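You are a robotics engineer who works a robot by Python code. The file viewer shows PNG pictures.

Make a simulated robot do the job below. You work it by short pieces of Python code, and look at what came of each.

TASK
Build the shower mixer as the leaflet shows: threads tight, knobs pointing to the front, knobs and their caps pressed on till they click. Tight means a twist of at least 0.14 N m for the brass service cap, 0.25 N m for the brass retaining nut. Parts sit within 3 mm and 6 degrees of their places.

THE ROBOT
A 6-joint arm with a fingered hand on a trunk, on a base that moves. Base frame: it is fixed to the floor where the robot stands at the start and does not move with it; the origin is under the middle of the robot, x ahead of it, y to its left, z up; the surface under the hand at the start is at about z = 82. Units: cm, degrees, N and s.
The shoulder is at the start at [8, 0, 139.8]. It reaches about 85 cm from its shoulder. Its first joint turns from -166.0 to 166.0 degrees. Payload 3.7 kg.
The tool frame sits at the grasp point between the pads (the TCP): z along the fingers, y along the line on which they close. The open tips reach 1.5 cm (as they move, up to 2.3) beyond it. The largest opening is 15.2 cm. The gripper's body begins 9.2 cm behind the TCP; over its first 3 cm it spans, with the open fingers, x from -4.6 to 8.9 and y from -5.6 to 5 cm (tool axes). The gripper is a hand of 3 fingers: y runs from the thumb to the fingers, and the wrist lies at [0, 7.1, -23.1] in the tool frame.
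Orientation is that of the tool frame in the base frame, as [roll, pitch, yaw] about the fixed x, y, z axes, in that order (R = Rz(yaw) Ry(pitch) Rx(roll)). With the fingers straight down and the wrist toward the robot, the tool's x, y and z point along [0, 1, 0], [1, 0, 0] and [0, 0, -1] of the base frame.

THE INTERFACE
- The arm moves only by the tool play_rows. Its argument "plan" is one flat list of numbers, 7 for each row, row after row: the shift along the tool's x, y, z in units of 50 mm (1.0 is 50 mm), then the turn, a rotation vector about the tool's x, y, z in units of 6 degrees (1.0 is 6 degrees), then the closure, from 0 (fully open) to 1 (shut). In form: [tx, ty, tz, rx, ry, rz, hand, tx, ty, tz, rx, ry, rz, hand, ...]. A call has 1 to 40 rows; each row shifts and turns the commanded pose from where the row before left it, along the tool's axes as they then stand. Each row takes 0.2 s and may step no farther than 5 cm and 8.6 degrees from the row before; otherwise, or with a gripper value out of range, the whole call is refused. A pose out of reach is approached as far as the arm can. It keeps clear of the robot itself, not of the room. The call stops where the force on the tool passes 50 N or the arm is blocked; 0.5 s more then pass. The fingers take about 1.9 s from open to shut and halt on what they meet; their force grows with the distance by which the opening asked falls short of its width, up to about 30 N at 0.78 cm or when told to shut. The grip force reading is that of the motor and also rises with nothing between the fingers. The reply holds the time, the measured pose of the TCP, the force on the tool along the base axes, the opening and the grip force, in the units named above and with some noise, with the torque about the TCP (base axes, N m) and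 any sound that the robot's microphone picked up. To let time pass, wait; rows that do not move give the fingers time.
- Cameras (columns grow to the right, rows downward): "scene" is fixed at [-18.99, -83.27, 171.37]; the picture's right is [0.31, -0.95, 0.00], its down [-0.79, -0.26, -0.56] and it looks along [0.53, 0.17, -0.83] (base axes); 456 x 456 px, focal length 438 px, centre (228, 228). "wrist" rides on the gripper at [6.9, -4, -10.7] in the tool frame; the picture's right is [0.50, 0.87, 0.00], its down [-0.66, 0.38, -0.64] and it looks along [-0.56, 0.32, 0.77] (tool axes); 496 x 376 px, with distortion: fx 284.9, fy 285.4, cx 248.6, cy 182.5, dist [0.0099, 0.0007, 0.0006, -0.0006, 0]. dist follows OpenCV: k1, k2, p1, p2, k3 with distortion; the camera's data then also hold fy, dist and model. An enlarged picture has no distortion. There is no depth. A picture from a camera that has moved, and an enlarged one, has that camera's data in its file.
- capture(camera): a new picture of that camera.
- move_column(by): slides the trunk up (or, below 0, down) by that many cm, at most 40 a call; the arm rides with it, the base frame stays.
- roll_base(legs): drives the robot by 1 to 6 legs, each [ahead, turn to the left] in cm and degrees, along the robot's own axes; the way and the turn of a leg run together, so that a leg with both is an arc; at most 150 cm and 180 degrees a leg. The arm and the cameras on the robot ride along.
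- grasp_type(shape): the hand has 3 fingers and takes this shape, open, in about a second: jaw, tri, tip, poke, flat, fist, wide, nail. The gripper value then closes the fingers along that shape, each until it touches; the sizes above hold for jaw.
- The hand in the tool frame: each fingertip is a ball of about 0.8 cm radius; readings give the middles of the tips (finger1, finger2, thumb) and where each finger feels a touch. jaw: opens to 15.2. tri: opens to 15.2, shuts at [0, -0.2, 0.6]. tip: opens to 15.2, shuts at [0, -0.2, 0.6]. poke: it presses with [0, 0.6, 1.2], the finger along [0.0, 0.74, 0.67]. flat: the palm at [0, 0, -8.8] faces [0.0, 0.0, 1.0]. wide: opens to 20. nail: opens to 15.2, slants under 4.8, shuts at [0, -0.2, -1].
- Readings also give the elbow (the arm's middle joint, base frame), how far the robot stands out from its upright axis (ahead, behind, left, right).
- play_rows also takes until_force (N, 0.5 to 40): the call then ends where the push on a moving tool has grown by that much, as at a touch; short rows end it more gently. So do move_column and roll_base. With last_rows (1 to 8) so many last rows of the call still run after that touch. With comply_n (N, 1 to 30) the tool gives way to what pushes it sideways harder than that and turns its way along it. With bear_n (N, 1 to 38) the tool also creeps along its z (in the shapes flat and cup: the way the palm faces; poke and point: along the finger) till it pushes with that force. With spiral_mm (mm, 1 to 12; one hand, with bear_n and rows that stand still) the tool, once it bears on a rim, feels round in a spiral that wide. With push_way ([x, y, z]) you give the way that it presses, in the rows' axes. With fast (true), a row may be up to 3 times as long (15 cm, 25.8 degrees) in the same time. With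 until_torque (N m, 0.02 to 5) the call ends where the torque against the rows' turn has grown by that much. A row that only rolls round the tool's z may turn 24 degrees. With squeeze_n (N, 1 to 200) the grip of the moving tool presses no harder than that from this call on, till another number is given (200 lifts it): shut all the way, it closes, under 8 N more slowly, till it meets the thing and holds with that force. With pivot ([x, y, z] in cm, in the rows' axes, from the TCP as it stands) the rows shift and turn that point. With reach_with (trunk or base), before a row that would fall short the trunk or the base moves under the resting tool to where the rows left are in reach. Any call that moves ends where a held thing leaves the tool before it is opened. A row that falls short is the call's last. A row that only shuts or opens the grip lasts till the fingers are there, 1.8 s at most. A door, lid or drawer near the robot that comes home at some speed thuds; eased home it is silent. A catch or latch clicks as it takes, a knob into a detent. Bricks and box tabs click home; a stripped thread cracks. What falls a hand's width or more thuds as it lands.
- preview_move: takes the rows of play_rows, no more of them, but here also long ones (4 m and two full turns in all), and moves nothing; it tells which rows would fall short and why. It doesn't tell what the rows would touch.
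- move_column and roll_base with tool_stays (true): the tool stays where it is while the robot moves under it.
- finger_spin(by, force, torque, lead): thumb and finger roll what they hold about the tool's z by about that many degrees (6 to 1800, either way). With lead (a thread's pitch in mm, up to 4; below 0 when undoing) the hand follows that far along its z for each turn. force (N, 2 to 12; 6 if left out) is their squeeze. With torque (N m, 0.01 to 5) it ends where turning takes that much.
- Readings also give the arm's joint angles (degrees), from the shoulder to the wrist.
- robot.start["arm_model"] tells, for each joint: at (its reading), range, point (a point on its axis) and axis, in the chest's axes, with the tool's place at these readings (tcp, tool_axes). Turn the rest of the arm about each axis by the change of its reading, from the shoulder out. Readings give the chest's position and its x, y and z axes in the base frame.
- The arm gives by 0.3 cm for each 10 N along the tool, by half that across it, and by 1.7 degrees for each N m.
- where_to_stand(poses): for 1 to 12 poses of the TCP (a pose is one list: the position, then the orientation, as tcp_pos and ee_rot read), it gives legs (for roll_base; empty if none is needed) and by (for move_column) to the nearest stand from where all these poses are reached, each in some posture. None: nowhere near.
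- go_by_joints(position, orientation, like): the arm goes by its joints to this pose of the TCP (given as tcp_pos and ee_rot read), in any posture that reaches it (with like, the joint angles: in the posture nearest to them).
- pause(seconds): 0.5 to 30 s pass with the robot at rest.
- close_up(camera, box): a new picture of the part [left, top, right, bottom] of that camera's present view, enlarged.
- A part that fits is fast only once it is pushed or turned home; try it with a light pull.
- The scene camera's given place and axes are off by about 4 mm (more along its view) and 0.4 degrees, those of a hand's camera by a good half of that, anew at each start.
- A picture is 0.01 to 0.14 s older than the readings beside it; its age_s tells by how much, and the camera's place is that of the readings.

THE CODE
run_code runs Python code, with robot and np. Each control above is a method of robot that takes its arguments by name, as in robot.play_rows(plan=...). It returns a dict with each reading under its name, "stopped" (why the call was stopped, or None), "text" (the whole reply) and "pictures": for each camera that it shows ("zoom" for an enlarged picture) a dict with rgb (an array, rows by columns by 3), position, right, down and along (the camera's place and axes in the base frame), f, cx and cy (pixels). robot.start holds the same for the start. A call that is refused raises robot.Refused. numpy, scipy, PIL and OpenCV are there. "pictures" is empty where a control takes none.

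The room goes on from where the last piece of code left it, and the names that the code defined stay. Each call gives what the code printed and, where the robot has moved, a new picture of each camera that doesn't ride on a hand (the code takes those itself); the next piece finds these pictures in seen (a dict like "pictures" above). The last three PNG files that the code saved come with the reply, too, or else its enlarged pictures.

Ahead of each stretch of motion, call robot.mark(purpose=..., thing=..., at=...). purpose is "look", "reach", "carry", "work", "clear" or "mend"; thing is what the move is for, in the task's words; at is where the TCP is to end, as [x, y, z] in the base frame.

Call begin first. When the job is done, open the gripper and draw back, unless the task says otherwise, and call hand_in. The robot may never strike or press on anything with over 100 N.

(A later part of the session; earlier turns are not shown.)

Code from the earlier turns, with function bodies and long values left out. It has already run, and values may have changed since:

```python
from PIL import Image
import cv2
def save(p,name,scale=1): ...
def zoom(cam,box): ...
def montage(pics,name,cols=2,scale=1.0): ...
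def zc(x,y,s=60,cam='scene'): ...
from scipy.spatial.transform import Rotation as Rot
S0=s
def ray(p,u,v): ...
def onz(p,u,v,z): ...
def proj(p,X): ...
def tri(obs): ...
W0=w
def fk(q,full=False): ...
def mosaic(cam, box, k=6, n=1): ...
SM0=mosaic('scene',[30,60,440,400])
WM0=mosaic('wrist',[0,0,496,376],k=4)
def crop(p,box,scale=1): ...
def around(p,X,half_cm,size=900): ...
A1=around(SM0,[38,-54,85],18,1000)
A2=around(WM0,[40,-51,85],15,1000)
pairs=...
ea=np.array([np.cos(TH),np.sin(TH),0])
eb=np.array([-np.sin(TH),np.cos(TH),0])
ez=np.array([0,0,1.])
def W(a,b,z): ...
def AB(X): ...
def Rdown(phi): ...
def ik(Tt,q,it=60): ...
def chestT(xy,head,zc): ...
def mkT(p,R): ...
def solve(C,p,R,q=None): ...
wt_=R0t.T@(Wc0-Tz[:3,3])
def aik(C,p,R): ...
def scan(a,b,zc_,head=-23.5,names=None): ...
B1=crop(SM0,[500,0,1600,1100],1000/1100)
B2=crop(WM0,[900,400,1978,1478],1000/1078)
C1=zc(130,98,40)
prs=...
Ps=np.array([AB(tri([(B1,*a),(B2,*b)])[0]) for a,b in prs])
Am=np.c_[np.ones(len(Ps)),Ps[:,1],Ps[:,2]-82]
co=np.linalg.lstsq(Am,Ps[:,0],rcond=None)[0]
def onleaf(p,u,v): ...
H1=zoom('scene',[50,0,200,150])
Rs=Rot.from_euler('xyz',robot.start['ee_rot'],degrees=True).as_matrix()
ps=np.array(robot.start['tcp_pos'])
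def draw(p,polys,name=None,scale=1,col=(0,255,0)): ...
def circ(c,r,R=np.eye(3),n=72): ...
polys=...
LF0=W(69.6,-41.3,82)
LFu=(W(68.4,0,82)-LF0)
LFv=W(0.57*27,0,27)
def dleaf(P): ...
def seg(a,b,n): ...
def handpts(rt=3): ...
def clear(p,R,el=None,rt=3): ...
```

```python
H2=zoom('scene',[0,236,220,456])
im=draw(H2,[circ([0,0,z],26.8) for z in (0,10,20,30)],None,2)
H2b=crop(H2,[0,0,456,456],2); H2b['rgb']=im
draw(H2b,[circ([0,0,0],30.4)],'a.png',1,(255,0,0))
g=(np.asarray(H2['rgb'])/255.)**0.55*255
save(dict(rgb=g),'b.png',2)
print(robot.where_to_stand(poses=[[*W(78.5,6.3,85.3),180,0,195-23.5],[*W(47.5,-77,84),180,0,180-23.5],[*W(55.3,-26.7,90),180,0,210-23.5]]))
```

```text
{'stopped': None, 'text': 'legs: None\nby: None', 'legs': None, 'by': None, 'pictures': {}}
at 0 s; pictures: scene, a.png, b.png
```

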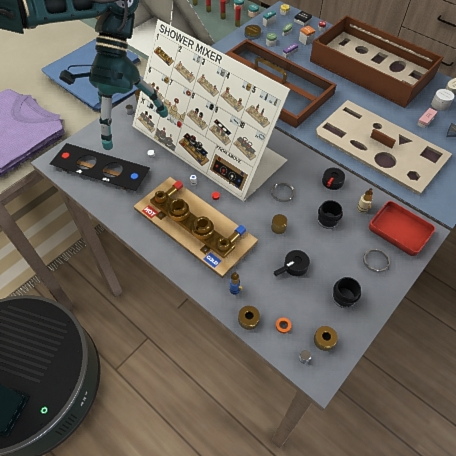

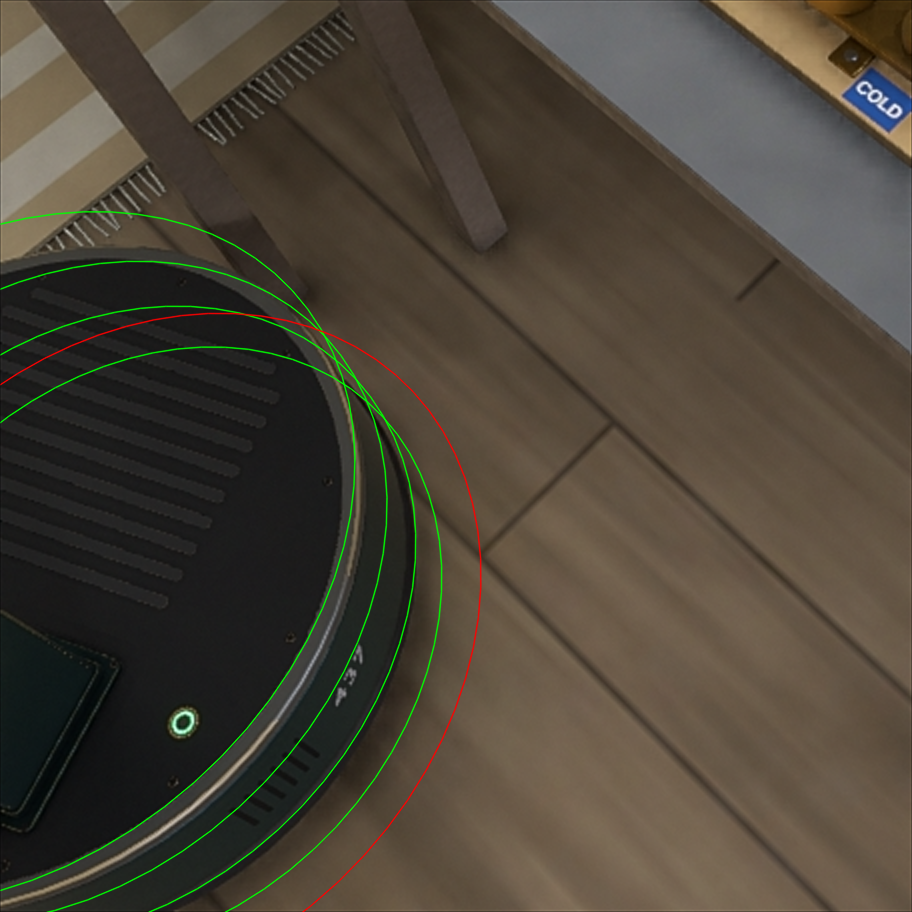

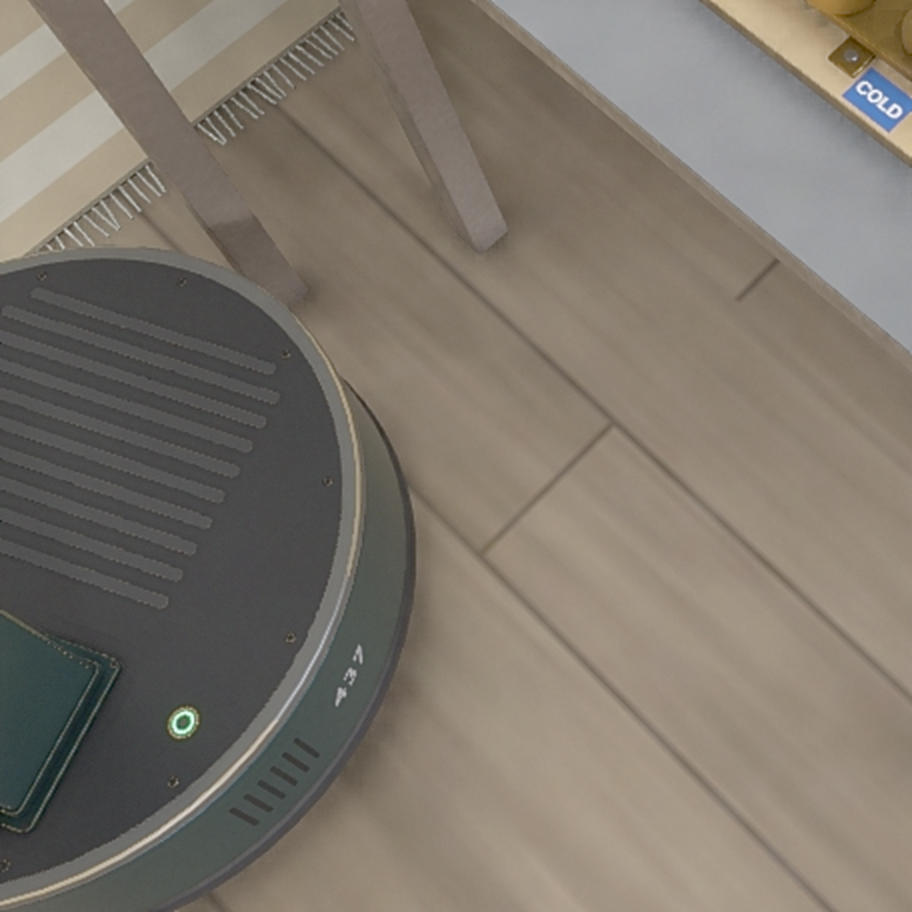

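```python
def pose(t,phi): return [*[float(x) for x in W(*t)],180,0,((phi-23.5+180)%360)-180]
def endof(legs,x=0,y=0,h=0):
    for d,t in legs:
        t_=np.radians(t); ch=d if abs(t)<1e-6 else 2*d/t_*np.sin(t_/2)
        x+=ch*np.cos(np.radians(h)+t_/2); y+=ch*np.sin(np.radians(h)+t_/2); h+=t
    return x,y,h
tests={'cap2':[((78.5,6.3,85.3),195)],'filt2':[((47.5,-77,84),180)],'hot':[((55.3,-26.7,90),210)],'cap2+hot':[((78.5,6.3,85.3),195),((55.3,-26.7,90),210)],'cream':[((88.5,-66,88),270)],'cream+L':[((88.5,-66,88),270),((55.3,-33,95),210)],'knob':[((91,-55,84),240)],'deep':[((100,-40,84),240)],'f1f2':[((72.9,5.5,84.3),230),((47.5,-77,84),180)]}
for n,ps_ in tests.items():
    r=robot.where_to_stand(poses=[pose(*p) for p in ps_])
    if r['legs'] is None: print(n,None); continue
    x,y,h=endof(r['legs']); print(n,r['legs'],r['by'],AB([x,y,0]),round(h+23.5,1))
```

```text
cap2 [[0.0, -56.3], [27.04, 0.0], [0.0, 56.3]] -10.0 [ 22.73 -14.65   0.  ] 23.5
filt2 [[0.0, -90.0], [37.5, 0.0], [0.0, 90.0]] -20.0 [ 14.95 -34.39   0.  ] 23.5
hot [[0.0, -90.0], [7.5, 0.0], [0.0, 90.0]] -10.0 [ 2.99 -6.88  0.  ] 23.5
cap2+hot [[0.0, -56.3], [27.04, 0.0], [0.0, 56.3]] -10.0 [ 22.73 -14.65   0.  ] 23.5
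cream [[0.0, -66.8], [57.12, 0.0], [0.0, 66.8]] -10.0 [ 41.57 -39.17   0.  ] 23.5
cream+L None
knob [[0.0, -74.1], [54.6, 0.0], [0.0, 74.1]] -20.0 [ 34.66 -42.19   0.  ] 23.5
deep [[0.0, -63.4], [50.31, 0.0], [0.0, 63.4]] -30.0 [ 38.6  -32.27   0.  ] 23.5
f1f2 [[0.0, -68.2], [40.39, 0.0], [0.0, 68.2]] -20.0 [ 28.71 -28.41   0.  ] 23.5
at 0 s; pictures: scene
```

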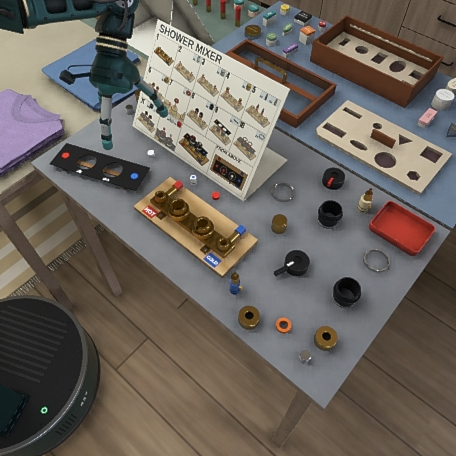

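```python
from scipy.spatial.transform import Slerp
LAST=dict(robot.start); LOG=[]
def Rof(r): return Rot.from_euler('xyz',r['ee_rot'],degrees=True).as_matrix()
def cur(): return np.array(LAST['tcp_pos'],float),Rof(LAST)
def phi_of(R): return (np.degrees(np.arctan2(R[1,0],R[0,0]))+23.5)%360
def tilt_of(R): return np.degrees(np.array([R[:,2]@ea,R[:,2]@eb]))
GRIP=0.0
def clos(wd): return float(np.clip(1-wd/15.2,0,1))
def mkrows(wps,p0=None,R0=None,g0=None,v=4.0,w=8.0,blend=3.0,ease=True,hold=0):
    """wps: list of (pos,R,closure); corners rounded, eased start and end"""
    if p0 is None: p0,R0=cur()
    if g0 is None: g0=GRIP
    P=[np.array(p0,float)];Rs_=[R0];G=[g0]
    for p,R,g in wps:
        P.append(np.array(p,float)); Rs_.append(Rs_[-1] if R is None else R); G.append(G[-1] if g is None else g)
    P=np.array(P); RR=Rot.from_matrix(Rs_)
    L=[max(np.linalg.norm(P[i+1]-P[i])/v,np.degrees((RR[i].inv()*RR[i+1]).magnitude())/w,abs(G[i+1]-G[i])/0.105,1e-3) for i in range(len(P)-1)]
    S=np.r_[0,np.cumsum(L)]; T=S[-1]; sl=Slerp(S,RR)
    def pos(s_):
        p=np.array([np.interp(s_,S,P[:,k]) for k in range(3)])
        for i in range(1,len(P)-1):
            va=(P[i]-P[i-1])/L[i-1]; vb=(P[i+1]-P[i])/L[i]
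            h=min(0.45*L[i-1],0.45*L[i],blend/max(np.linalg.norm(va),np.linalg.norm(vb),1e-6))
            x=s_-S[i]
            if abs(x)<h: p=p+(vb-va)*(h-abs(x))**2/(4*h)
        return p
    if ease and T>1.0:
        ta=min(1.6,T*0.6); n=int(np.ceil(T+ta)); tt=np.arange(1,n+1.); vm=T/(n-ta)
        ss=np.where(tt<ta,vm*tt**2/(2*ta),np.where(tt>n-ta,T-vm*(n-tt)**2/(2*ta),vm*(tt-ta/2)))
    else:
        n=max(1,int(np.ceil(T-1e-9))); ss=np.arange(1,n+1.)*T/n
    rows=[];p,R=P[0],R0; tr=[]
    for s_ in np.clip(ss,0,T):
        pn=pos(s_); Rn=sl(s_).as_matrix()
        rows.append([*(R.T@(pn-p)/5),*(np.degrees(Rot.from_matrix(R.T@Rn).as_rotvec())/6),float(np.interp(s_,S,G))]); p,R=pn,Rn; tr.append((pn,Rn))
    for _ in range(hold): rows.append([0]*6+[G[-1]])
    return np.array(rows),tr
def flat(rows): return [float(x) for x in np.asarray(rows).ravel()]
def note(r,verbose=True):
    global LAST
    LAST=r; LOG.append({k:v for k,v in r.items() if k!='pictures'})
    if verbose:
        p,R=cur(); ft=np.array(r['fingertips'])
        print('t %.1f'%r['time'],'tcp(ab)',AB(p),'phi %.1f'%phi_of(R),'tilt',tilt_of(R),'F(ab)',AB(r['force']),'Tq',r['torque'],'w',r['grip_width'],'gf',r['grasp_force'],'stop:',r['stopped'])
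        extra=[l for l in r['text'].split('\n') if not l.startswith(('time','tcp_pos','ee_rot','force:','torque:','grip_width','grasp_force','shape','elbow','trunk','robot x','stands','chest'))]
        print('   ',' | '.join(extra))
    return r
def play(rows,**kw):
    global GRIP
    r=robot.play_rows(plan=flat(rows),**kw); GRIP=float(np.asarray(rows)[-1][6]); return note(r)
def chest():
    T=np.eye(4); T[:3,:3]=np.array(LAST['chest axes']).T; T[:3,3]=LAST['chest position']; return T
def check(tr,C=None,rt=3):
    C=chest() if C is None else C; worst=(1e9,); cl=(1e9,); elz=1e9; prev=None; jump=0
    for p,R in tr:
        q,m,el=aik(C,p,R)
        if q is None: print('  out of reach',AB(p),round(m,1)); continue
        if m<worst[0]: worst=(round(m,1),q.round())
        if prev is not None: jump=max(jump,np.abs(q-prev).max())
        prev=q; c=clear(p,R,el,rt); elz=min(elz,el[2])
        if c[0]<cl[0]: cl=(round(c[0],1),c[1])
    print('  rows',len(tr),'joint margin',worst,'leaflet',cl,'elbow z %.0f'%elz,'max joint step %.0f'%jump)
P1=W(59,-24,101)
rows,tr=mkrows([(P1,Rdown(213),clos(4.0))]); check(tr)
print(robot.preview_move(plan=flat(rows))['text'])
from scipy.optimize import fsolve
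goal=W(23,-19,0)
def f(x): 
    e=endof([[-4,x[0]],[x[1],-23.5-x[0]]]); return [e[0]-goal[0],e[1]-goal[1]]
x=fsolve(f,[-95,33]); legs=[[-4,float(x[0])],[float(x[1]),float(-23.5-x[0])]]; print(legs)
for k in np.linspace(0,2,11):
    lg=[[legs[0][0]*min(k,1),legs[0][1]*min(k,1)]]+([[legs[1][0]*(k-1),legs[1][1]*(k-1)]] if k>1 else [])
    e=endof(lg); q,m,el=aik(chestT(e[:2],e[2],139.75),P1,Rdown(213))
    print(np.array(e),None if q is None else q.round(),round(m,1),'legs',np.hypot(e[0]-31.7,e[1]-4.15).round(1),np.hypot(e[0]-44.45,e[1]+13).round(1))
```

```text
rows 15 joint margin (np.float64(-5.5), array([  41.,   68.,    0.,   26.,  -31., -121.,  -53.])) leaflet (np.float64(15.5), 'th') elbow z 118 max joint step 8
would fall short: row 3, 4, 5, 6, 7, 8, 9, 10, 11, 12, 13, 14 (row 3: joint 3 at its end (1 is at the shoulder); short by 0.5 cm and 8.0 degrees; another posture of the arm reaches the last pose; with reach_with the robot looks for a place from which the rows are in reach)
fingertips at the last pose, as now bent (base frame): [[36.6, -42.5, 100.4], [51.0, -40.1, 100.4], [45.9, -53.7, 100.4]]
[[-4, -99.87155628873093], [35.85952126283406, 76.37155628873093]]
[0. 0. 0.] [  47.   45.    0.   66.  -21.  -77. -148.] 23.6 legs 32.0 46.3
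[ -0.78   0.14 -19.97] [  24.   43.    0.   70.  -23.  -79. -146.] 25.5 legs 32.7 47.1
[ -1.47   0.54 -39.95] [   1.   43.    0.   69.  -24.  -80. -144.] 28.4 legs 33.4 47.9
[ -1.99   1.14 -59.92] [ -22.   46.    0.   64.  -26.  -79. -140.] 32.0 legs 33.8 48.5
[ -2.26   1.89 -79.9 ] [ -44.   51.    0.   53.  -28.  -75. -136.] 36.3 legs 34.0 49.0
[ -2.26   2.69 -99.87] [ -65.   60.    0.   34.  -30.  -67. -130.] 32.3 legs 34.0 49.3
[ -2.54  -4.46 -84.6 ] [ -55.   45.    0.   66.  -30.  -84. -134.] 31.2 legs 35.3 47.8
[ -0.93 -11.42 -69.32] [ -44.   34.    0.   88.  -32.  -95. -136.] 19.8 legs 36.2 45.4
[  2.47 -17.72 -54.05] [ -32.   23.    0.  107.  -35. -104. -138.] 11.0 legs 36.5 42.2
[  7.4  -22.9  -38.77] [ -19.   13.    0.  124.  -37. -110. -141.] 4.8 legs 36.4 38.4
[ 13.52 -26.6  -23.5 ] [  -2.    3.    0.  139.  -37. -113. -144.] 1.9 legs 35.7 33.8
at 0 s; pictures: scene
```

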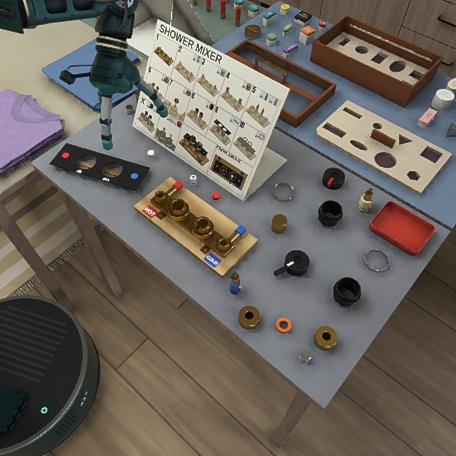

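```python
P1=W(59.5,-24,98.5); R1=Rdown(215)
q1,m,el=aik(chest(),P1,R1); print(q1,m)
qs=np.array(LAST['joint angles'],float)
for k in np.linspace(0,1,9):
    T=chest()@fk(np.radians(qs+(q1-qs)*k)); print(AB(T[:3,3]),round(phi_of(T[:3,:3])),tilt_of(T[:3,:3]),clear(T[:3,3],T[:3,:3],None,8.4))
goal=W(22.5,-19,0)
x=fsolve(f,[-95,33]); legs=[[-4,float(x[0])],[float(x[1]),float(-23.5-x[0])]]; print(legs)
for k in (0.9,1,1.1,2):
    lg=[[legs[0][0]*min(k,1),legs[0][1]*min(k,1)]]+([[legs[1][0]*(k-1),legs[1][1]*(k-1)]] if k>1 else [])
    e=endof(lg); q,m,el=aik(chestT(e[:2],e[2],139.75),P1,R1); print(np.array(e),None if q is None else q.round(),round(m,1))
```

```text
[  47.44   44.72    0.     60.79  -20.56  -70.99 -148.26] 23.74219516998417
[ 57.31 -17.45 104.83] 113 [-0.03  0.  ] (np.float64(14.336173376648462), 'f2')
[ 59.17 -17.03 103.2 ] 125 [3.32 6.06] (np.float64(11.115380423010805), 'f2')
[ 60.43 -16.87 101.93] 138 [ 4.96 10.9 ] (np.float64(8.988916821921533), 'f2')
[ 61.11 -17.03 100.88] 151 [ 5.11 14.15] (np.float64(7.89270633581225), 'f2')
[ 61.31 -17.59 100.  ] 164 [ 4.18 15.51] (np.float64(7.683452242585457), 'f2')
[ 61.13 -18.58  99.26] 178 [ 2.68 14.78] (np.float64(8.170222924618404), 'f2')
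[ 60.7 -20.   98.7] 191 [ 1.18 11.88] (np.float64(9.1511960467454), 'f2')
[ 60.13 -21.83  98.4 ] 203 [0.18 6.87] (np.float64(10.449816073612945), 'f2')
[ 59.48 -23.98  98.5 ] 215 [ 0.01 -0.03] (np.float64(11.214451299466418), 'th')
[[-4, -101.08394511856888], [35.52036022089645, 77.58394511856888]]
[ -2.27   2.31 -90.98] [ -55.   56.    0.   37.  -29.  -64. -131.] 34.5
[  -2.22    2.7  -101.08] None -0.2
[ -2.67  -0.82 -93.33] [ -61.   52.    0.   45.  -29.  -70. -131.] 41.2
[ 13.06 -26.4  -23.5 ] [  -2.    1.    0.  134.  -34. -107. -142.] 8.3
at 0 s; pictures: none, as the robot has not moved
```

```python
goal=W(22.5,-18,0)
def f(x): 
    e=endof([[-3.5,x[0]],[x[1],-34-x[0]]]); return [e[0]-goal[0],e[1]-goal[1]]
x=fsolve(f,[-90,33]); legs=[[-3.5,round(float(x[0]),1)],[round(float(x[1]),1),round(float(-34-x[0]),1)]]; print(legs)
P1=W(59,-24,98.5)
for k in (0.9,1,1.1,1.3,1.5,1.8,2):
    lg=[[legs[0][0]*min(k,1),legs[0][1]*min(k,1)]]+([[legs[1][0]*(k-1),legs[1][1]*(k-1)]] if k>1 else [])
    e=endof(lg); q,m,el=aik(chestT(e[:2],e[2],139.75),P1,R1); print(np.array(e),None if q is None else q.round(),round(m,1),np.hypot(e[0]-31.7,e[1]-4.15).round(1),np.hypot(e[0]-44.45,e[1]+13).round(1))
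q1,m,el=aik(chest(),P1,R1)
def mark(purpose,thing,at): robot.mark(purpose=purpose,thing=thing,at=[round(float(v),1) for v in at])
mark('reach','check valve',W(66,-27.7,84.5))
note(robot.grasp_type(shape='tip'))
note(robot.go_by_joints(position=[float(v) for v in P1],orientation=[180,0,215-23.5-360],like=[float(v) for v in q1]))
print(LAST['text'])
w=robot.capture(camera='wrist')['pictures']['wrist']; save(w,'a.png',2)
save(zc(105,130,130),'b.png',2)
```

```text
[[-3.5, -86.6], [33.0, 52.6]]
[ -2.26   1.83 -77.94] [ -41.   49.    0.   51.  -27.  -71. -136.] 35.9 34.0 49.0
[ -2.31   2.18 -86.6 ] [ -50.   53.    0.   44.  -28.  -68. -134.] 38.3 34.1 49.2
[ -1.97  -1.1  -81.34] [ -47.   45.    0.   60.  -28.  -76. -136.] 36.4 34.1 47.9
[ -0.38  -7.5  -70.82] [ -41.   34.    0.   81.  -29.  -87. -137.] 28.1 34.1 45.2
[  2.35 -13.5  -60.3 ] [ -34.   24.    0.   99.  -31.  -95. -138.] 19.7 34.3 42.1
[  8.37 -21.32 -44.52] [ -23.   10.    0.  122.  -34. -104. -140.] 10.8 34.5 37.0
[ 13.47 -25.49 -34.  ] [ -13.    0.    0.  135.  -35. -107. -141.] 7.7 34.8 33.4
t 0.9 tcp(ab) [ 57.38 -17.56 104.89] phi 113.6 tilt [-0. -0.] F(ab) [-0.02  0.54  0.2 ] Tq [-0.01, 0.03, 0.01] w 15.18 gf 0.1 stop: None
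    fingertips: [[7.3, 4.25, 0.57], [-7.32, 4.28, 0.59], [0.03, -8.42, 0.62]] | joint angles: [41.0, 77.7, 0.0, 2.3, -26.7, -110.2, -43.5]
t 3.6 tcp(ab) [ 58.96 -24.03  98.53] phi 214.8 tilt [0.16 0.11] F(ab) [0.09 0.04 0.1 ] Tq [-0.01, -0.03, 0.0] w 15.18 gf 0.1 stop: None
    fingertips: [[7.3, 4.25, 0.57], [-7.32, 4.28, 0.59], [0.03, -8.42, 0.62]] | joint angles: [47.7, 43.5, 0.0, 63.1, -20.2, -71.9, -148.8]
time: 3.6
tcp_pos: [44.49, -45.55, 98.53]
ee_rot: [-180.0, 0.2, -168.7]
force: [0.1, 0.0, 0.1]
torque: [-0.01, -0.03, 0.0]
grip_width: 15.18
grasp_force: 0.1
shape: tip
fingertips: [[7.3, 4.25, 0.57], [-7.32, 4.28, 0.59], [0.03, -8.42, 0.62]]
joint angles: [47.7, 43.5, 0.0, 63.1, -20.2, -71.9, -148.8]
elbow: [25.61, -19.14, 117.54]
trunk travel left (down, up): [-75.8, 8.2]
robot x, y, heading: [-0.03, 0.1, -0.1]
stands out: [52.1, 26.8, 30.4, 54.9]
chest position: [-0.02, -0.02, 139.74]
chest axes: [[1.0, 0.0, -0.0002], [0.0, 1.0, 0.0002], [0.0002, -0.0002, 1.0]]
at 4 s; pictures: scene, a.png, b.png
```

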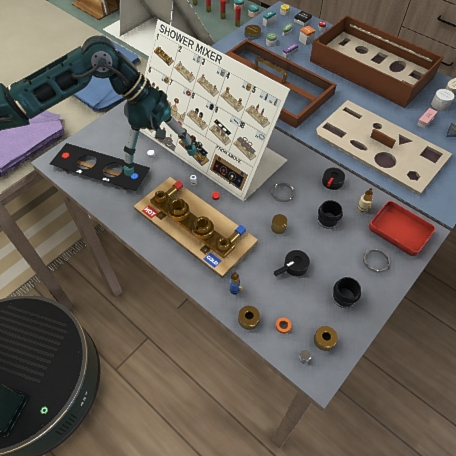

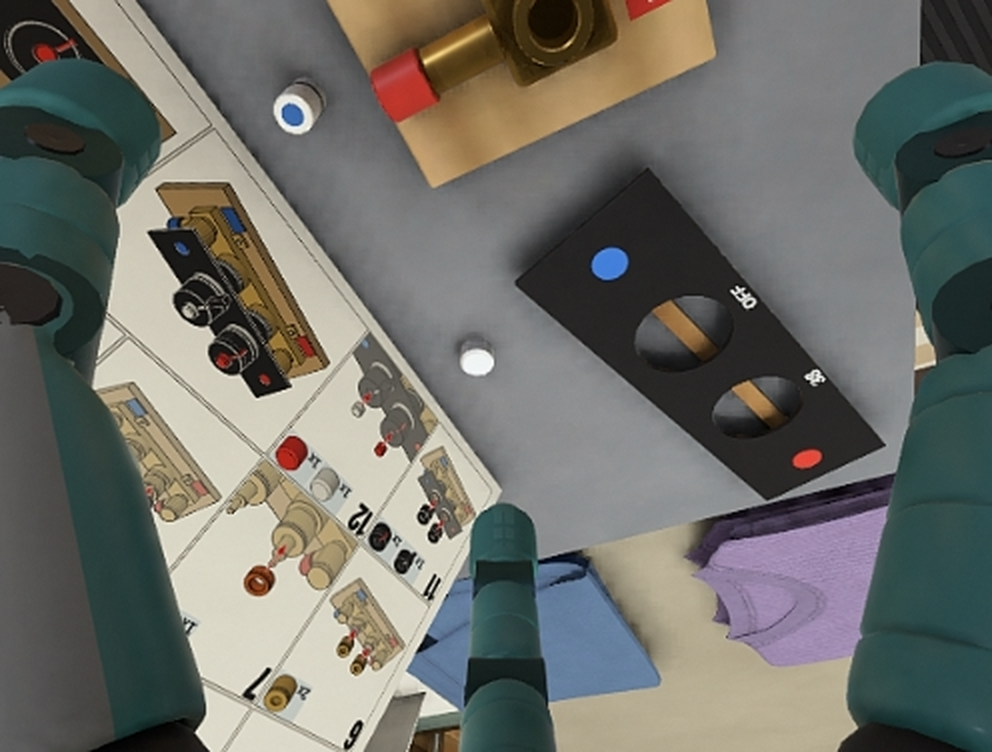

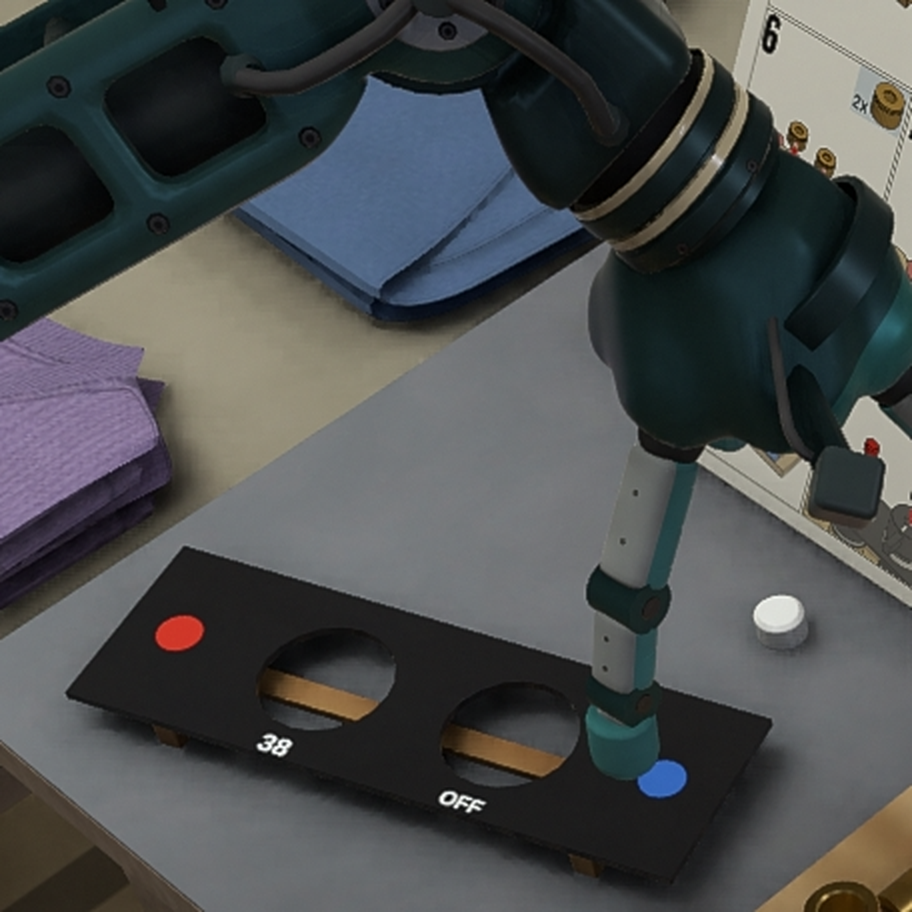

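```python
VIEWS={}
def view(name,box=[0,0,496,376],k=3):
    m=mosaic('wrist',box,k=k); m['tcp']=cur(); m['tips']=np.array(LAST['fingertips']); VIEWS[name]=m; return m
WM0['tcp']=(ps,Rs); VIEWS['v0']=WM0
m=view('v1',k=4)
mark('reach','check valve',W(66,-27.7,84.5))
note(robot.roll_base(legs=legs,tool_stays=True)); print(LAST['text'])
save(robot.capture(camera='wrist')['pictures']['wrist'],'a.png',2)
```

```text
t 24.2 tcp(ab) [ 59.28 -23.65  98.45] phi 215.6 tilt [-0.22 -0.04] F(ab) [-0.82  0.63 -0.4 ] Tq [0.02, -0.01, 0.0] w 15.18 gf 0.0 stop: None
    fingertips: [[7.3, 4.25, 0.57], [-7.32, 4.28, 0.59], [0.03, -8.42, 0.62]] | joint angles: [-14.5, 0.4, 0.0, 134.1, -35.0, -107.4, -140.5]
time: 24.2
tcp_pos: [44.93, -45.33, 98.45]
ee_rot: [179.9, -0.2, -167.9]
force: [-0.5, 0.9, -0.4]
torque: [0.02, -0.01, 0.0]
grip_width: 15.18
grasp_force: 0.0
shape: tip
fingertips: [[7.3, 4.25, 0.57], [-7.32, 4.28, 0.59], [0.03, -8.42, 0.62]]
joint angles: [-14.5, 0.4, 0.0, 134.1, -35.0, -107.4, -140.5]
elbow: [23.31, -31.46, 105.6]
trunk travel left (down, up): [-75.8, 8.2]
robot x, y, heading: [13.41, -25.73, -34.0]
stands out: [44.5, 26.8, 30.4, 30.4]
chest position: [13.41, -25.59, 139.72]
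chest axes: [[0.8291, -0.5591, -0.0001], [0.5591, 0.8291, 0.0], [0.0001, -0.0001, 1.0]]
at 24 s; pictures: scene, a.png
```

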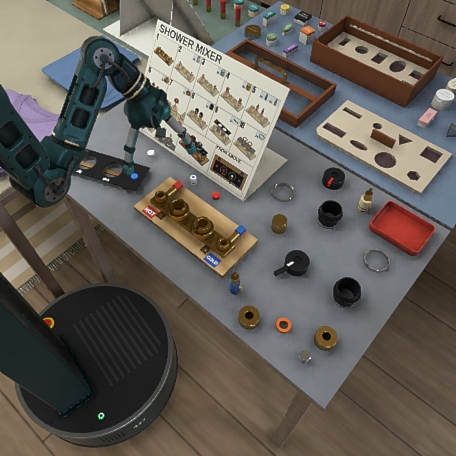

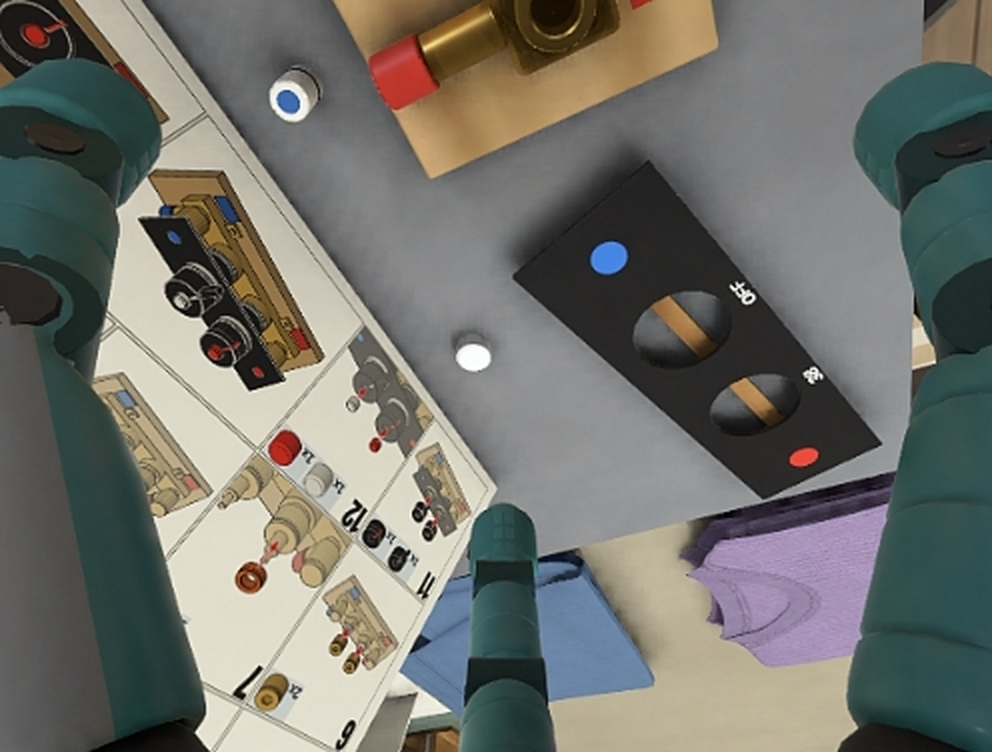

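```python
m=view('v2',k=4)
def check2(rows,tr,C=None):
    C=chest() if C is None else C; worst=(1e9,); cl=(1e9,); elz=1e9; g=GRIP
    for row,(p,R) in zip(rows,tr):
        q,m,el=aik(C,p,R); rt=0.8+7.6*(1-min(g,row[6])); g=row[6]
        if q is None: print('  out of reach',AB(p),round(m,1)); continue
        if m<worst[0]: worst=(round(float(m),1),q.round())
        c=clear(p,R,el,rt); elz=min(elz,el[2])
        if c[0]<cl[0]: cl=(round(float(c[0]),1),c[1])
    pv=robot.preview_move(plan=flat(rows[:40]))['text'].split('\n')[0]
    print('  rows',len(tr),'joint margin',worst,'leaflet',cl,'elbow z %.0f'%elz,'|',pv)
    return worst[0]>0 and cl[0]>0.5 and not pv.startswith('would fall')
rows,tr=mkrows([(W(63,-26,95),Rdown(213),clos(7)),(W(65.8,-27.5,89.5),Rdown(210),clos(3.0))])
if check2(rows,tr):
    play(rows)
    m=view('v3',k=4); save(m,'a.png',0.5); save(zc(180,150,110),'b.png',2)
```

```text
rows 10 joint margin (8.0, array([ -14.,    1.,    0.,  133.,  -35., -107., -141.])) leaflet (4.2, 'f2') elbow z 106 | every row is in reach
t 26.7 tcp(ab) [ 65.79 -27.29  89.6 ] phi 210.1 tilt [-0.04 -0.14] F(ab) [ 0.22 -0.01  0.2 ] Tq [0.0, -0.07, 0.01] w 3.41 gf 0.1 stop: None
    fingertips: [[2.12, 1.24, 0.58], [-2.09, 1.23, 0.54], [0.01, -2.57, 0.59]] | joint angles: [-7.6, 4.7, 0.0, 107.2, -32.7, -87.9, -129.0] | joints allow a turn about the tool's z of: [40.0, -40.0]
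at 27 s; pictures: scene, a.png, b.png
```

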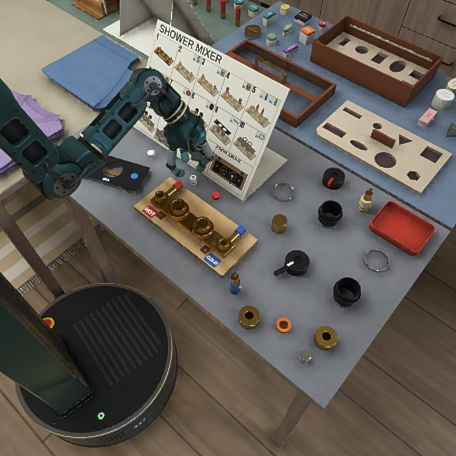

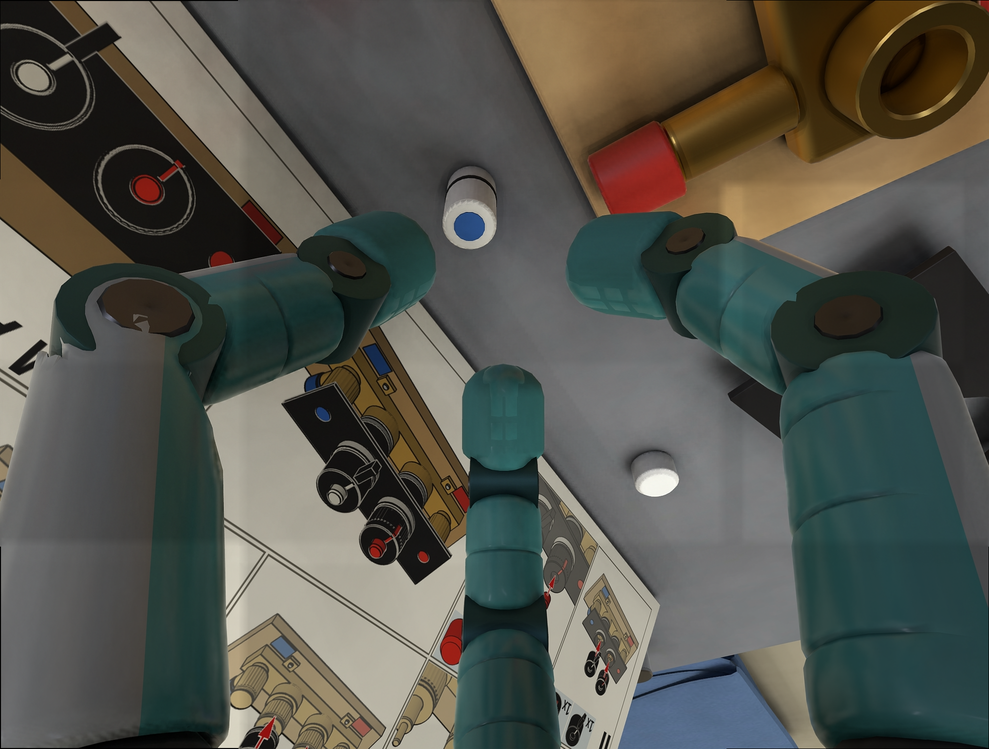

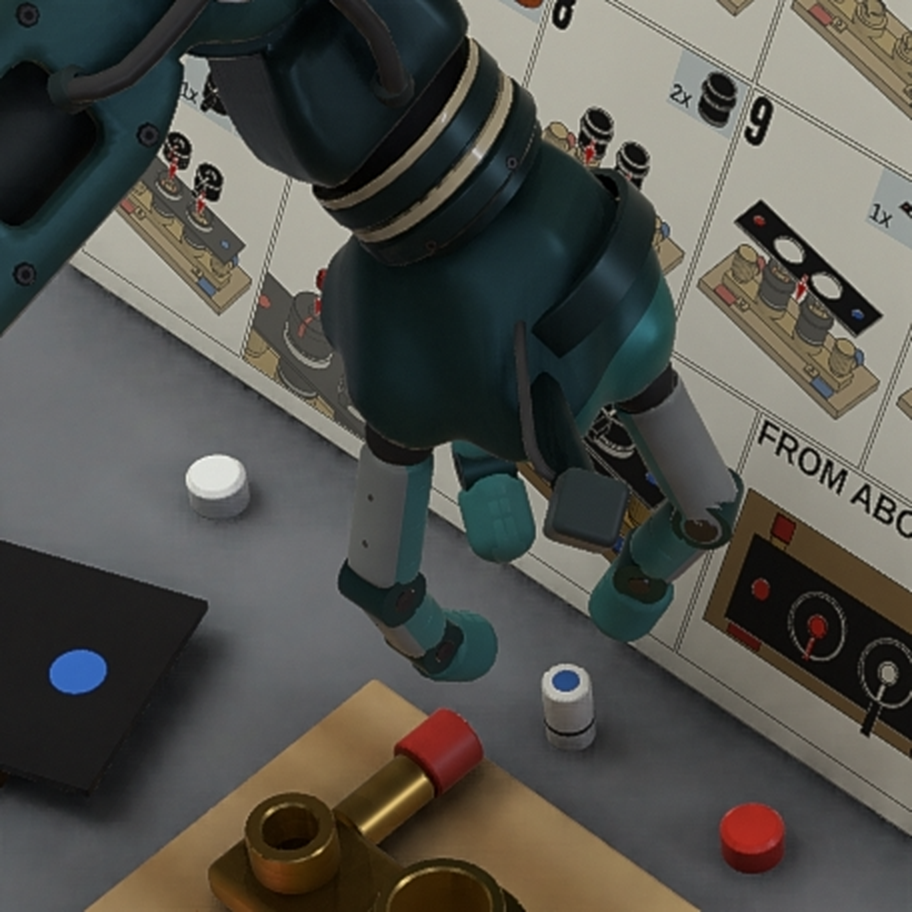

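```python
VIEWS['s0']=SM0
def rectify(p,o,u,v,wd,ht,res):
    xs=np.arange(int(wd*res))/res; ys=np.arange(int(ht*res))/res
    X=o+xs[None,:,None]*u+ys[:,None,None]*v
    uv=proj(p,X.reshape(-1,3)).reshape(len(ys),len(xs),2).astype(np.float32)
    return cv2.remap(p['rgb'],uv[...,0],uv[...,1],cv2.INTER_LINEAR)
lu=-LFu/np.linalg.norm(LFu); lv=-(LFv-(LFv@lu)*lu); lv/=np.linalg.norm(lv); lo=LF0+LFu+LFv
planes={'leaf':(lo,lu,lv,42,31,25),'plate':(W(62,10,83.75),-eb,-ea,32,20,30),'board':(W(63,-22,83.6),-eb,-ea,32,16,30)}
OBS={}  # point -> {view:(u,v)}
def gray(im): 
    g=cv2.cvtColor(im,cv2.COLOR_RGB2GRAY).astype(np.float32); return cv2.GaussianBlur(g,(0,0),1.2)
def matchplane(pn,names,ref='s0',maxn=150,mask=None,half=16,srch=28,thr=0.9):
    o,u,v,wd,ht,res=planes[pn]
    G={n:gray(rectify(VIEWS[n],o,u,v,wd,ht,res)) for n in [ref]+names}
    pts=cv2.goodFeaturesToTrack(G[ref],maxn,0.03,20,mask=mask,blockSize=9)[:,0].astype(int)
    cnt={n:0 for n in names}
    for x,y in pts:
        if min(x,y)<half or x>=G[ref].shape[1]-half or y>=G[ref].shape[0]-half: continue
        t=G[ref][y-half:y+half+1,x-half:x+half+1]; key=(pn,int(x),int(y))
        for n in names:
            g=cv2.copyMakeBorder(G[n],srch,srch,srch,srch,cv2.BORDER_CONSTANT)[y-half:y+half+1+2*srch,x-half:x+half+1+2*srch]
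            c=cv2.matchTemplate(g,t,cv2.TM_CCOEFF_NORMED); j,i=np.unravel_index(c.argmax(),c.shape)
            if c[j,i]<thr or min(i,j)<1 or max(i,j)>=2*srch: continue
            dx=0.5*(c[j,i-1]-c[j,i+1])/(c[j,i-1]-2*c[j,i]+c[j,i+1]); dy=0.5*(c[j-1,i]-c[j+1,i])/(c[j-1,i]-2*c[j,i]+c[j+1,i])
            OBS.setdefault(key,{ref:proj(VIEWS[ref],o+x/res*u+y/res*v)[0]})[n]=proj(VIEWS[n],o+(x+i-srch+dx)/res*u+(y+j-srch+dy)/res*v)[0]; cnt[n]+=1
    print(pn,cnt)
names=['v0','v1','v2','v3']
matchplane('leaf',names,maxn=300)
def blob(p,X,r_cm,fn):
    q=around(p,X,r_cm,300); im=q['rgb'].astype(float); m=fn(im).astype(np.uint8)
    n,lab,st,cen=cv2.connectedComponentsWithStats(m)
    if n<2: return None
    i=1+st[1:,4].argmax(); u,v=cen[i]
    return np.array([(u-q['cx'])/q['f']*p['f']+p['cx'],(v-q['cy'])/q['f']*p['f']+p['cy']])
def isblue(im):
    d=(im[...,2]-im[...,0]); return d>0.5*(np.percentile(d,99.5)+np.median(d))
def isred(im):
    d=(im[...,0]-im[...,2]); return d>0.5*(np.percentile(d,99.5)+np.median(d))
for key,X,r_,fn,vs in [('valve1',[49.45,-51.68,84.91],1.3,isblue,['s0','v0','v1','v2','v3']),('plBlue',[45.85,-36.5,83.75],2,isblue,['s0','v0','v1','v2']),('plRed',onz(S0,65.5,155.3,83.75),2,isred,['s0','v1','v2'])]:
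    OBS[key]={n:blob(VIEWS[n],np.array(X),r_,fn) for n in vs}
def toview(q,p,uv): return np.array([(uv[0]-q['cx'])/q['f']*p['f']+p['cx'],(uv[1]-q['cy'])/q['f']*p['f']+p['cy']])
for n in ['screwH','hotL1','hotL2','hotL3','hotL4','hot','L','R','cold','redTop']:
    OBS[n]={'s0':toview(A1,SM0,pairs[n][0]),'v0':toview(A2,WM0,pairs[n][1])}
for key in ['valve1','plBlue','plRed']: print(key,tri([(VIEWS[n],*uv) for n,uv in OBS[key].items()]))
from scipy.optimize import least_squares
def camR(p): 
    R=np.array([p['right'],p['down'],p['along']]).T; U,_,Vt=np.linalg.svd(R); return U@Vt
def adj(p,d):
    R=camR(p); q=dict(p); q['position']=np.array(p['position'])+R@d[:3]; R=R@Rot.from_rotvec(np.radians(d[3:6])).as_matrix()
    q['right'],q['down'],q['along']=R.T; return q
CAL={'scene':np.zeros(6),'wrist':np.zeros(6)}; DV={}
def cal(p,name=None):
    q=adj(p,CAL['scene' if abs(p['position'][2]-171.37)<0.01 else 'wrist'])
    if name in DV: q=adj(q,DV[name])
    return q
def BA(verbose=True):
    keys=[k for k in OBS if len(OBS[k])>=2]; vn=sorted({n for k in keys for n in OBS[k]}); wn=[n for n in vn if VIEWS[n]['cam']=='wrist']
    idx={n:[i for i,k in enumerate(keys) if n in OBS[k]] for n in vn}; uv={n:np.array([OBS[keys[i]][n] for i in idx[n]]) for n in vn}
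    wt={n:np.array([0.35 if isinstance(keys[i],tuple) else 1. for i in idx[n]]) for n in vn}
    def cams(x):
        return {n:(adj(VIEWS[n],x[:6]) if n not in wn else adj(adj(VIEWS[n],x[6:12]),x[12+6*wn.index(n):18+6*wn.index(n)])) for n in vn}
    def pts(cs):
        A=np.zeros((len(keys),3,3)); b=np.zeros((len(keys),3))
        for n in vn:
            p=cs[n]; d=np.c_[(uv[n][:,0]-p['cx'])/p['f'],(uv[n][:,1]-p['cy'])/p['f'],np.ones(len(uv[n]))]@np.array([p['right'],p['down'],p['along']]); d/=np.linalg.norm(d,axis=1)[:,None]
            M=(np.eye(3)-d[:,:,None]*d[:,None,:])*(0.3 if n not in wn else 1); A[idx[n]]+=M; b[idx[n]]+=M@p['position']
        return np.linalg.solve(A,b[...,None])[...,0]
    def res(x,split=False):
        cs=cams(x); X=pts(cs); out=[]
        for n in vn:
            p=cs[n]; dist=(X[idx[n]]-p['position'])@p['along']
            out.append(((proj(p,X[idx[n]])-uv[n])*(dist/p['f'])[:,None]))
        if split: return out,X
        out=[(o*wt[n][:,None]/(0.015 if n in wn else 0.025)).ravel() for o,n in zip(out,vn)]
        out=np.concatenate(out); out=out/np.sqrt(np.sqrt(1+(out/2)**2))
        sig=np.r_[[0.4,0.4,0.6,0.4,0.4,0.4],[0.22,0.22,0.3,0.25,0.25,0.25],np.tile([0.03,0.03,0.03,0.06,0.06,0.06],len(wn))]
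        return np.r_[out,x/sig]
    x0=np.r_[CAL['scene'],CAL['wrist'],np.concatenate([DV.get(n,np.zeros(6)) for n in wn])]
    sol=least_squares(res,x0); x=sol.x; sd=np.sqrt(np.diag(np.linalg.inv(sol.jac.T@sol.jac)))
    CAL['scene']=x[:6]; CAL['wrist']=x[6:12]
    for i,n in enumerate(wn): DV[n]=x[12+6*i:18+6*i]
    out,X=res(x,True)
    if verbose:
        with np.printoptions(precision=3):
            print('scene',x[:6],sd[:6]); print('wrist',x[6:12],sd[6:12])
            for n,o in zip(vn,out): print(n,len(o),'med res %.3f'%np.median(np.linalg.norm(o,axis=1)),DV.get(n,''))
    return {k:X[i] for i,k in enumerate(keys)}
PTS=BA()
for k in PTS:
    if not isinstance(k,tuple): print(k,AB(PTS[k]))
```

```text
leaf {'v0': 207, 'v1': 102, 'v2': 123, 'v3': 57}
valve1 (array([ 49.46, -52.1 ,  84.78]), [0.5388988363219596, 0.28051087849561224, 0.31651499325376936, 0.2610007673929803, 0.10506793513359831])
plBlue (array([ 45.89, -36.6 ,  83.46]), [0.37136986700165625, 0.1570667550956097, 0.1952805263996229, 0.14832485795492273])
plRed (array([ 47.08, -14.99,  83.25]), [0.02735803415620977, 0.05903266714723523, 0.06036582317875217])
scene [-1.349 -0.937  1.929  0.024  0.838 -0.285] [0.235 0.216 0.32  0.089 0.109 0.151]
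wrist [ 0.006  0.429  0.506 -0.103 -0.046 -0.361] [0.055 0.154 0.181 0.067 0.119 0.141]
s0 257 med res 0.053 
v0 219 med res 0.009 [-0.008 -0.052  0.079  0.116  0.025 -0.103]
v1 105 med res 0.015 [ 0.022  0.006 -0.014  0.045  0.02  -0.038]
v2 126 med res 0.015 [-0.039 -0.038 -0.015  0.017 -0.035 -0.014]
v3 58 med res 0.037 [ 0.025  0.093 -0.045 -0.184 -0.013  0.134]
valve1 [ 66.29 -27.8   85.5 ]
plBlue [ 56.99 -15.68  84.61]
plRed [49.79  3.27 84.67]
screwH [ 52.82 -29.84  84.97]
hotL1 [ 50.79 -25.15  84.41]
hotL2 [ 53.21 -25.14  84.36]
hotL3 [ 53.23 -28.63  84.39]
hotL4 [ 50.72 -28.6   84.42]
hot [ 55.85 -26.83  87.44]
L [ 55.86 -33.12  89.01]
R [ 55.81 -40.92  89.11]
cold [ 55.92 -47.17  87.53]
redTop [ 66.66 -35.04  84.15]
at 27 s; pictures: none, as the robot has not moved
```

```python
def towarp(src,dst):
    H,Wd=dst['rgb'].shape[:2]; u,v=np.meshgrid(np.arange(Wd,dtype=float),np.arange(H,dtype=float))
    pts=np.c_[u.ravel(),v.ravel()]
    K=np.array([[dst['f'],0,dst['cx']],[0,dst.get('fy',dst['f']),dst['cy']],[0,0,1]])
    n=cv2.undistortPoints(pts[:,None,:],K,np.array(dst.get('dist',np.zeros(5)),float))[:,0]
    m=(n*src['f']+[src['cx'],src['cy']]).reshape(H,Wd,2).astype(np.float32)
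    return cv2.remap(cv2.GaussianBlur(src['rgb'],(0,0),0.45*src['f']/dst['f']),m[...,0],m[...,1],cv2.INTER_LINEAR)
for src,dst in ((SM0,S0),(WM0,W0)):
    a=cv2.cvtColor(towarp(src,dst),cv2.COLOR_RGB2GRAY); b=cv2.cvtColor(np.asarray(dst['rgb']),cv2.COLOR_RGB2GRAY)
    mk=cv2.erode((a>0).astype(np.uint8),np.ones((25,25)))
    p0=cv2.goodFeaturesToTrack(a,300,0.02,8,mask=mk); p1,st,er=cv2.calcOpticalFlowPyrLK(a,b,p0,None,winSize=(15,15),maxLevel=1)
    d=(p1-p0)[:,0]; x=p0[:,0]-[dst['cx'],dst['cy']]; ok=np.linalg.norm(d-np.median(d,0),axis=1)<1
    A_=np.c_[np.ones(ok.sum()),x[ok]/100]; c=np.linalg.lstsq(A_,d[ok],rcond=None)[0]
    with np.printoptions(precision=3): print(c.T,(A_@c-d[ok]).std(0),ok.mean())
import itertools
cs={n:cal(VIEWS[n],n) for n in VIEWS}
ims=[]
for n in ['s0','v0','v1','v3']:
    p=cs[n]; im=p['rgb'].copy()
    for k in PTS:
        if n in OBS[k]:
            a=OBS[k][n]; b=proj(p,PTS[k])[0]; e=a+(b-a)*20
            cv2.line(im,(int(a[0]),int(a[1])),(int(e[0]),int(e[1])),(255,0,255),3); cv2.circle(im,(int(a[0]),int(a[1])),5,(0,255,0),-1)
    if n=='s0': im=im[:1300,:1700]
    ims.append(cv2.resize(im,(700,530),interpolation=cv2.INTER_AREA))
montage(ims,'a.png')
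```

```text
[[-0.396  0.017 -0.033]
 [-0.396  0.004  0.007]] [0.385 0.341] 0.7614678899082569
[[-0.368  0.042  0.004]
 [-0.349  0.007  0.045]] [0.326 0.292] 0.8666666666666667
at 27 s; pictures: a.png
```

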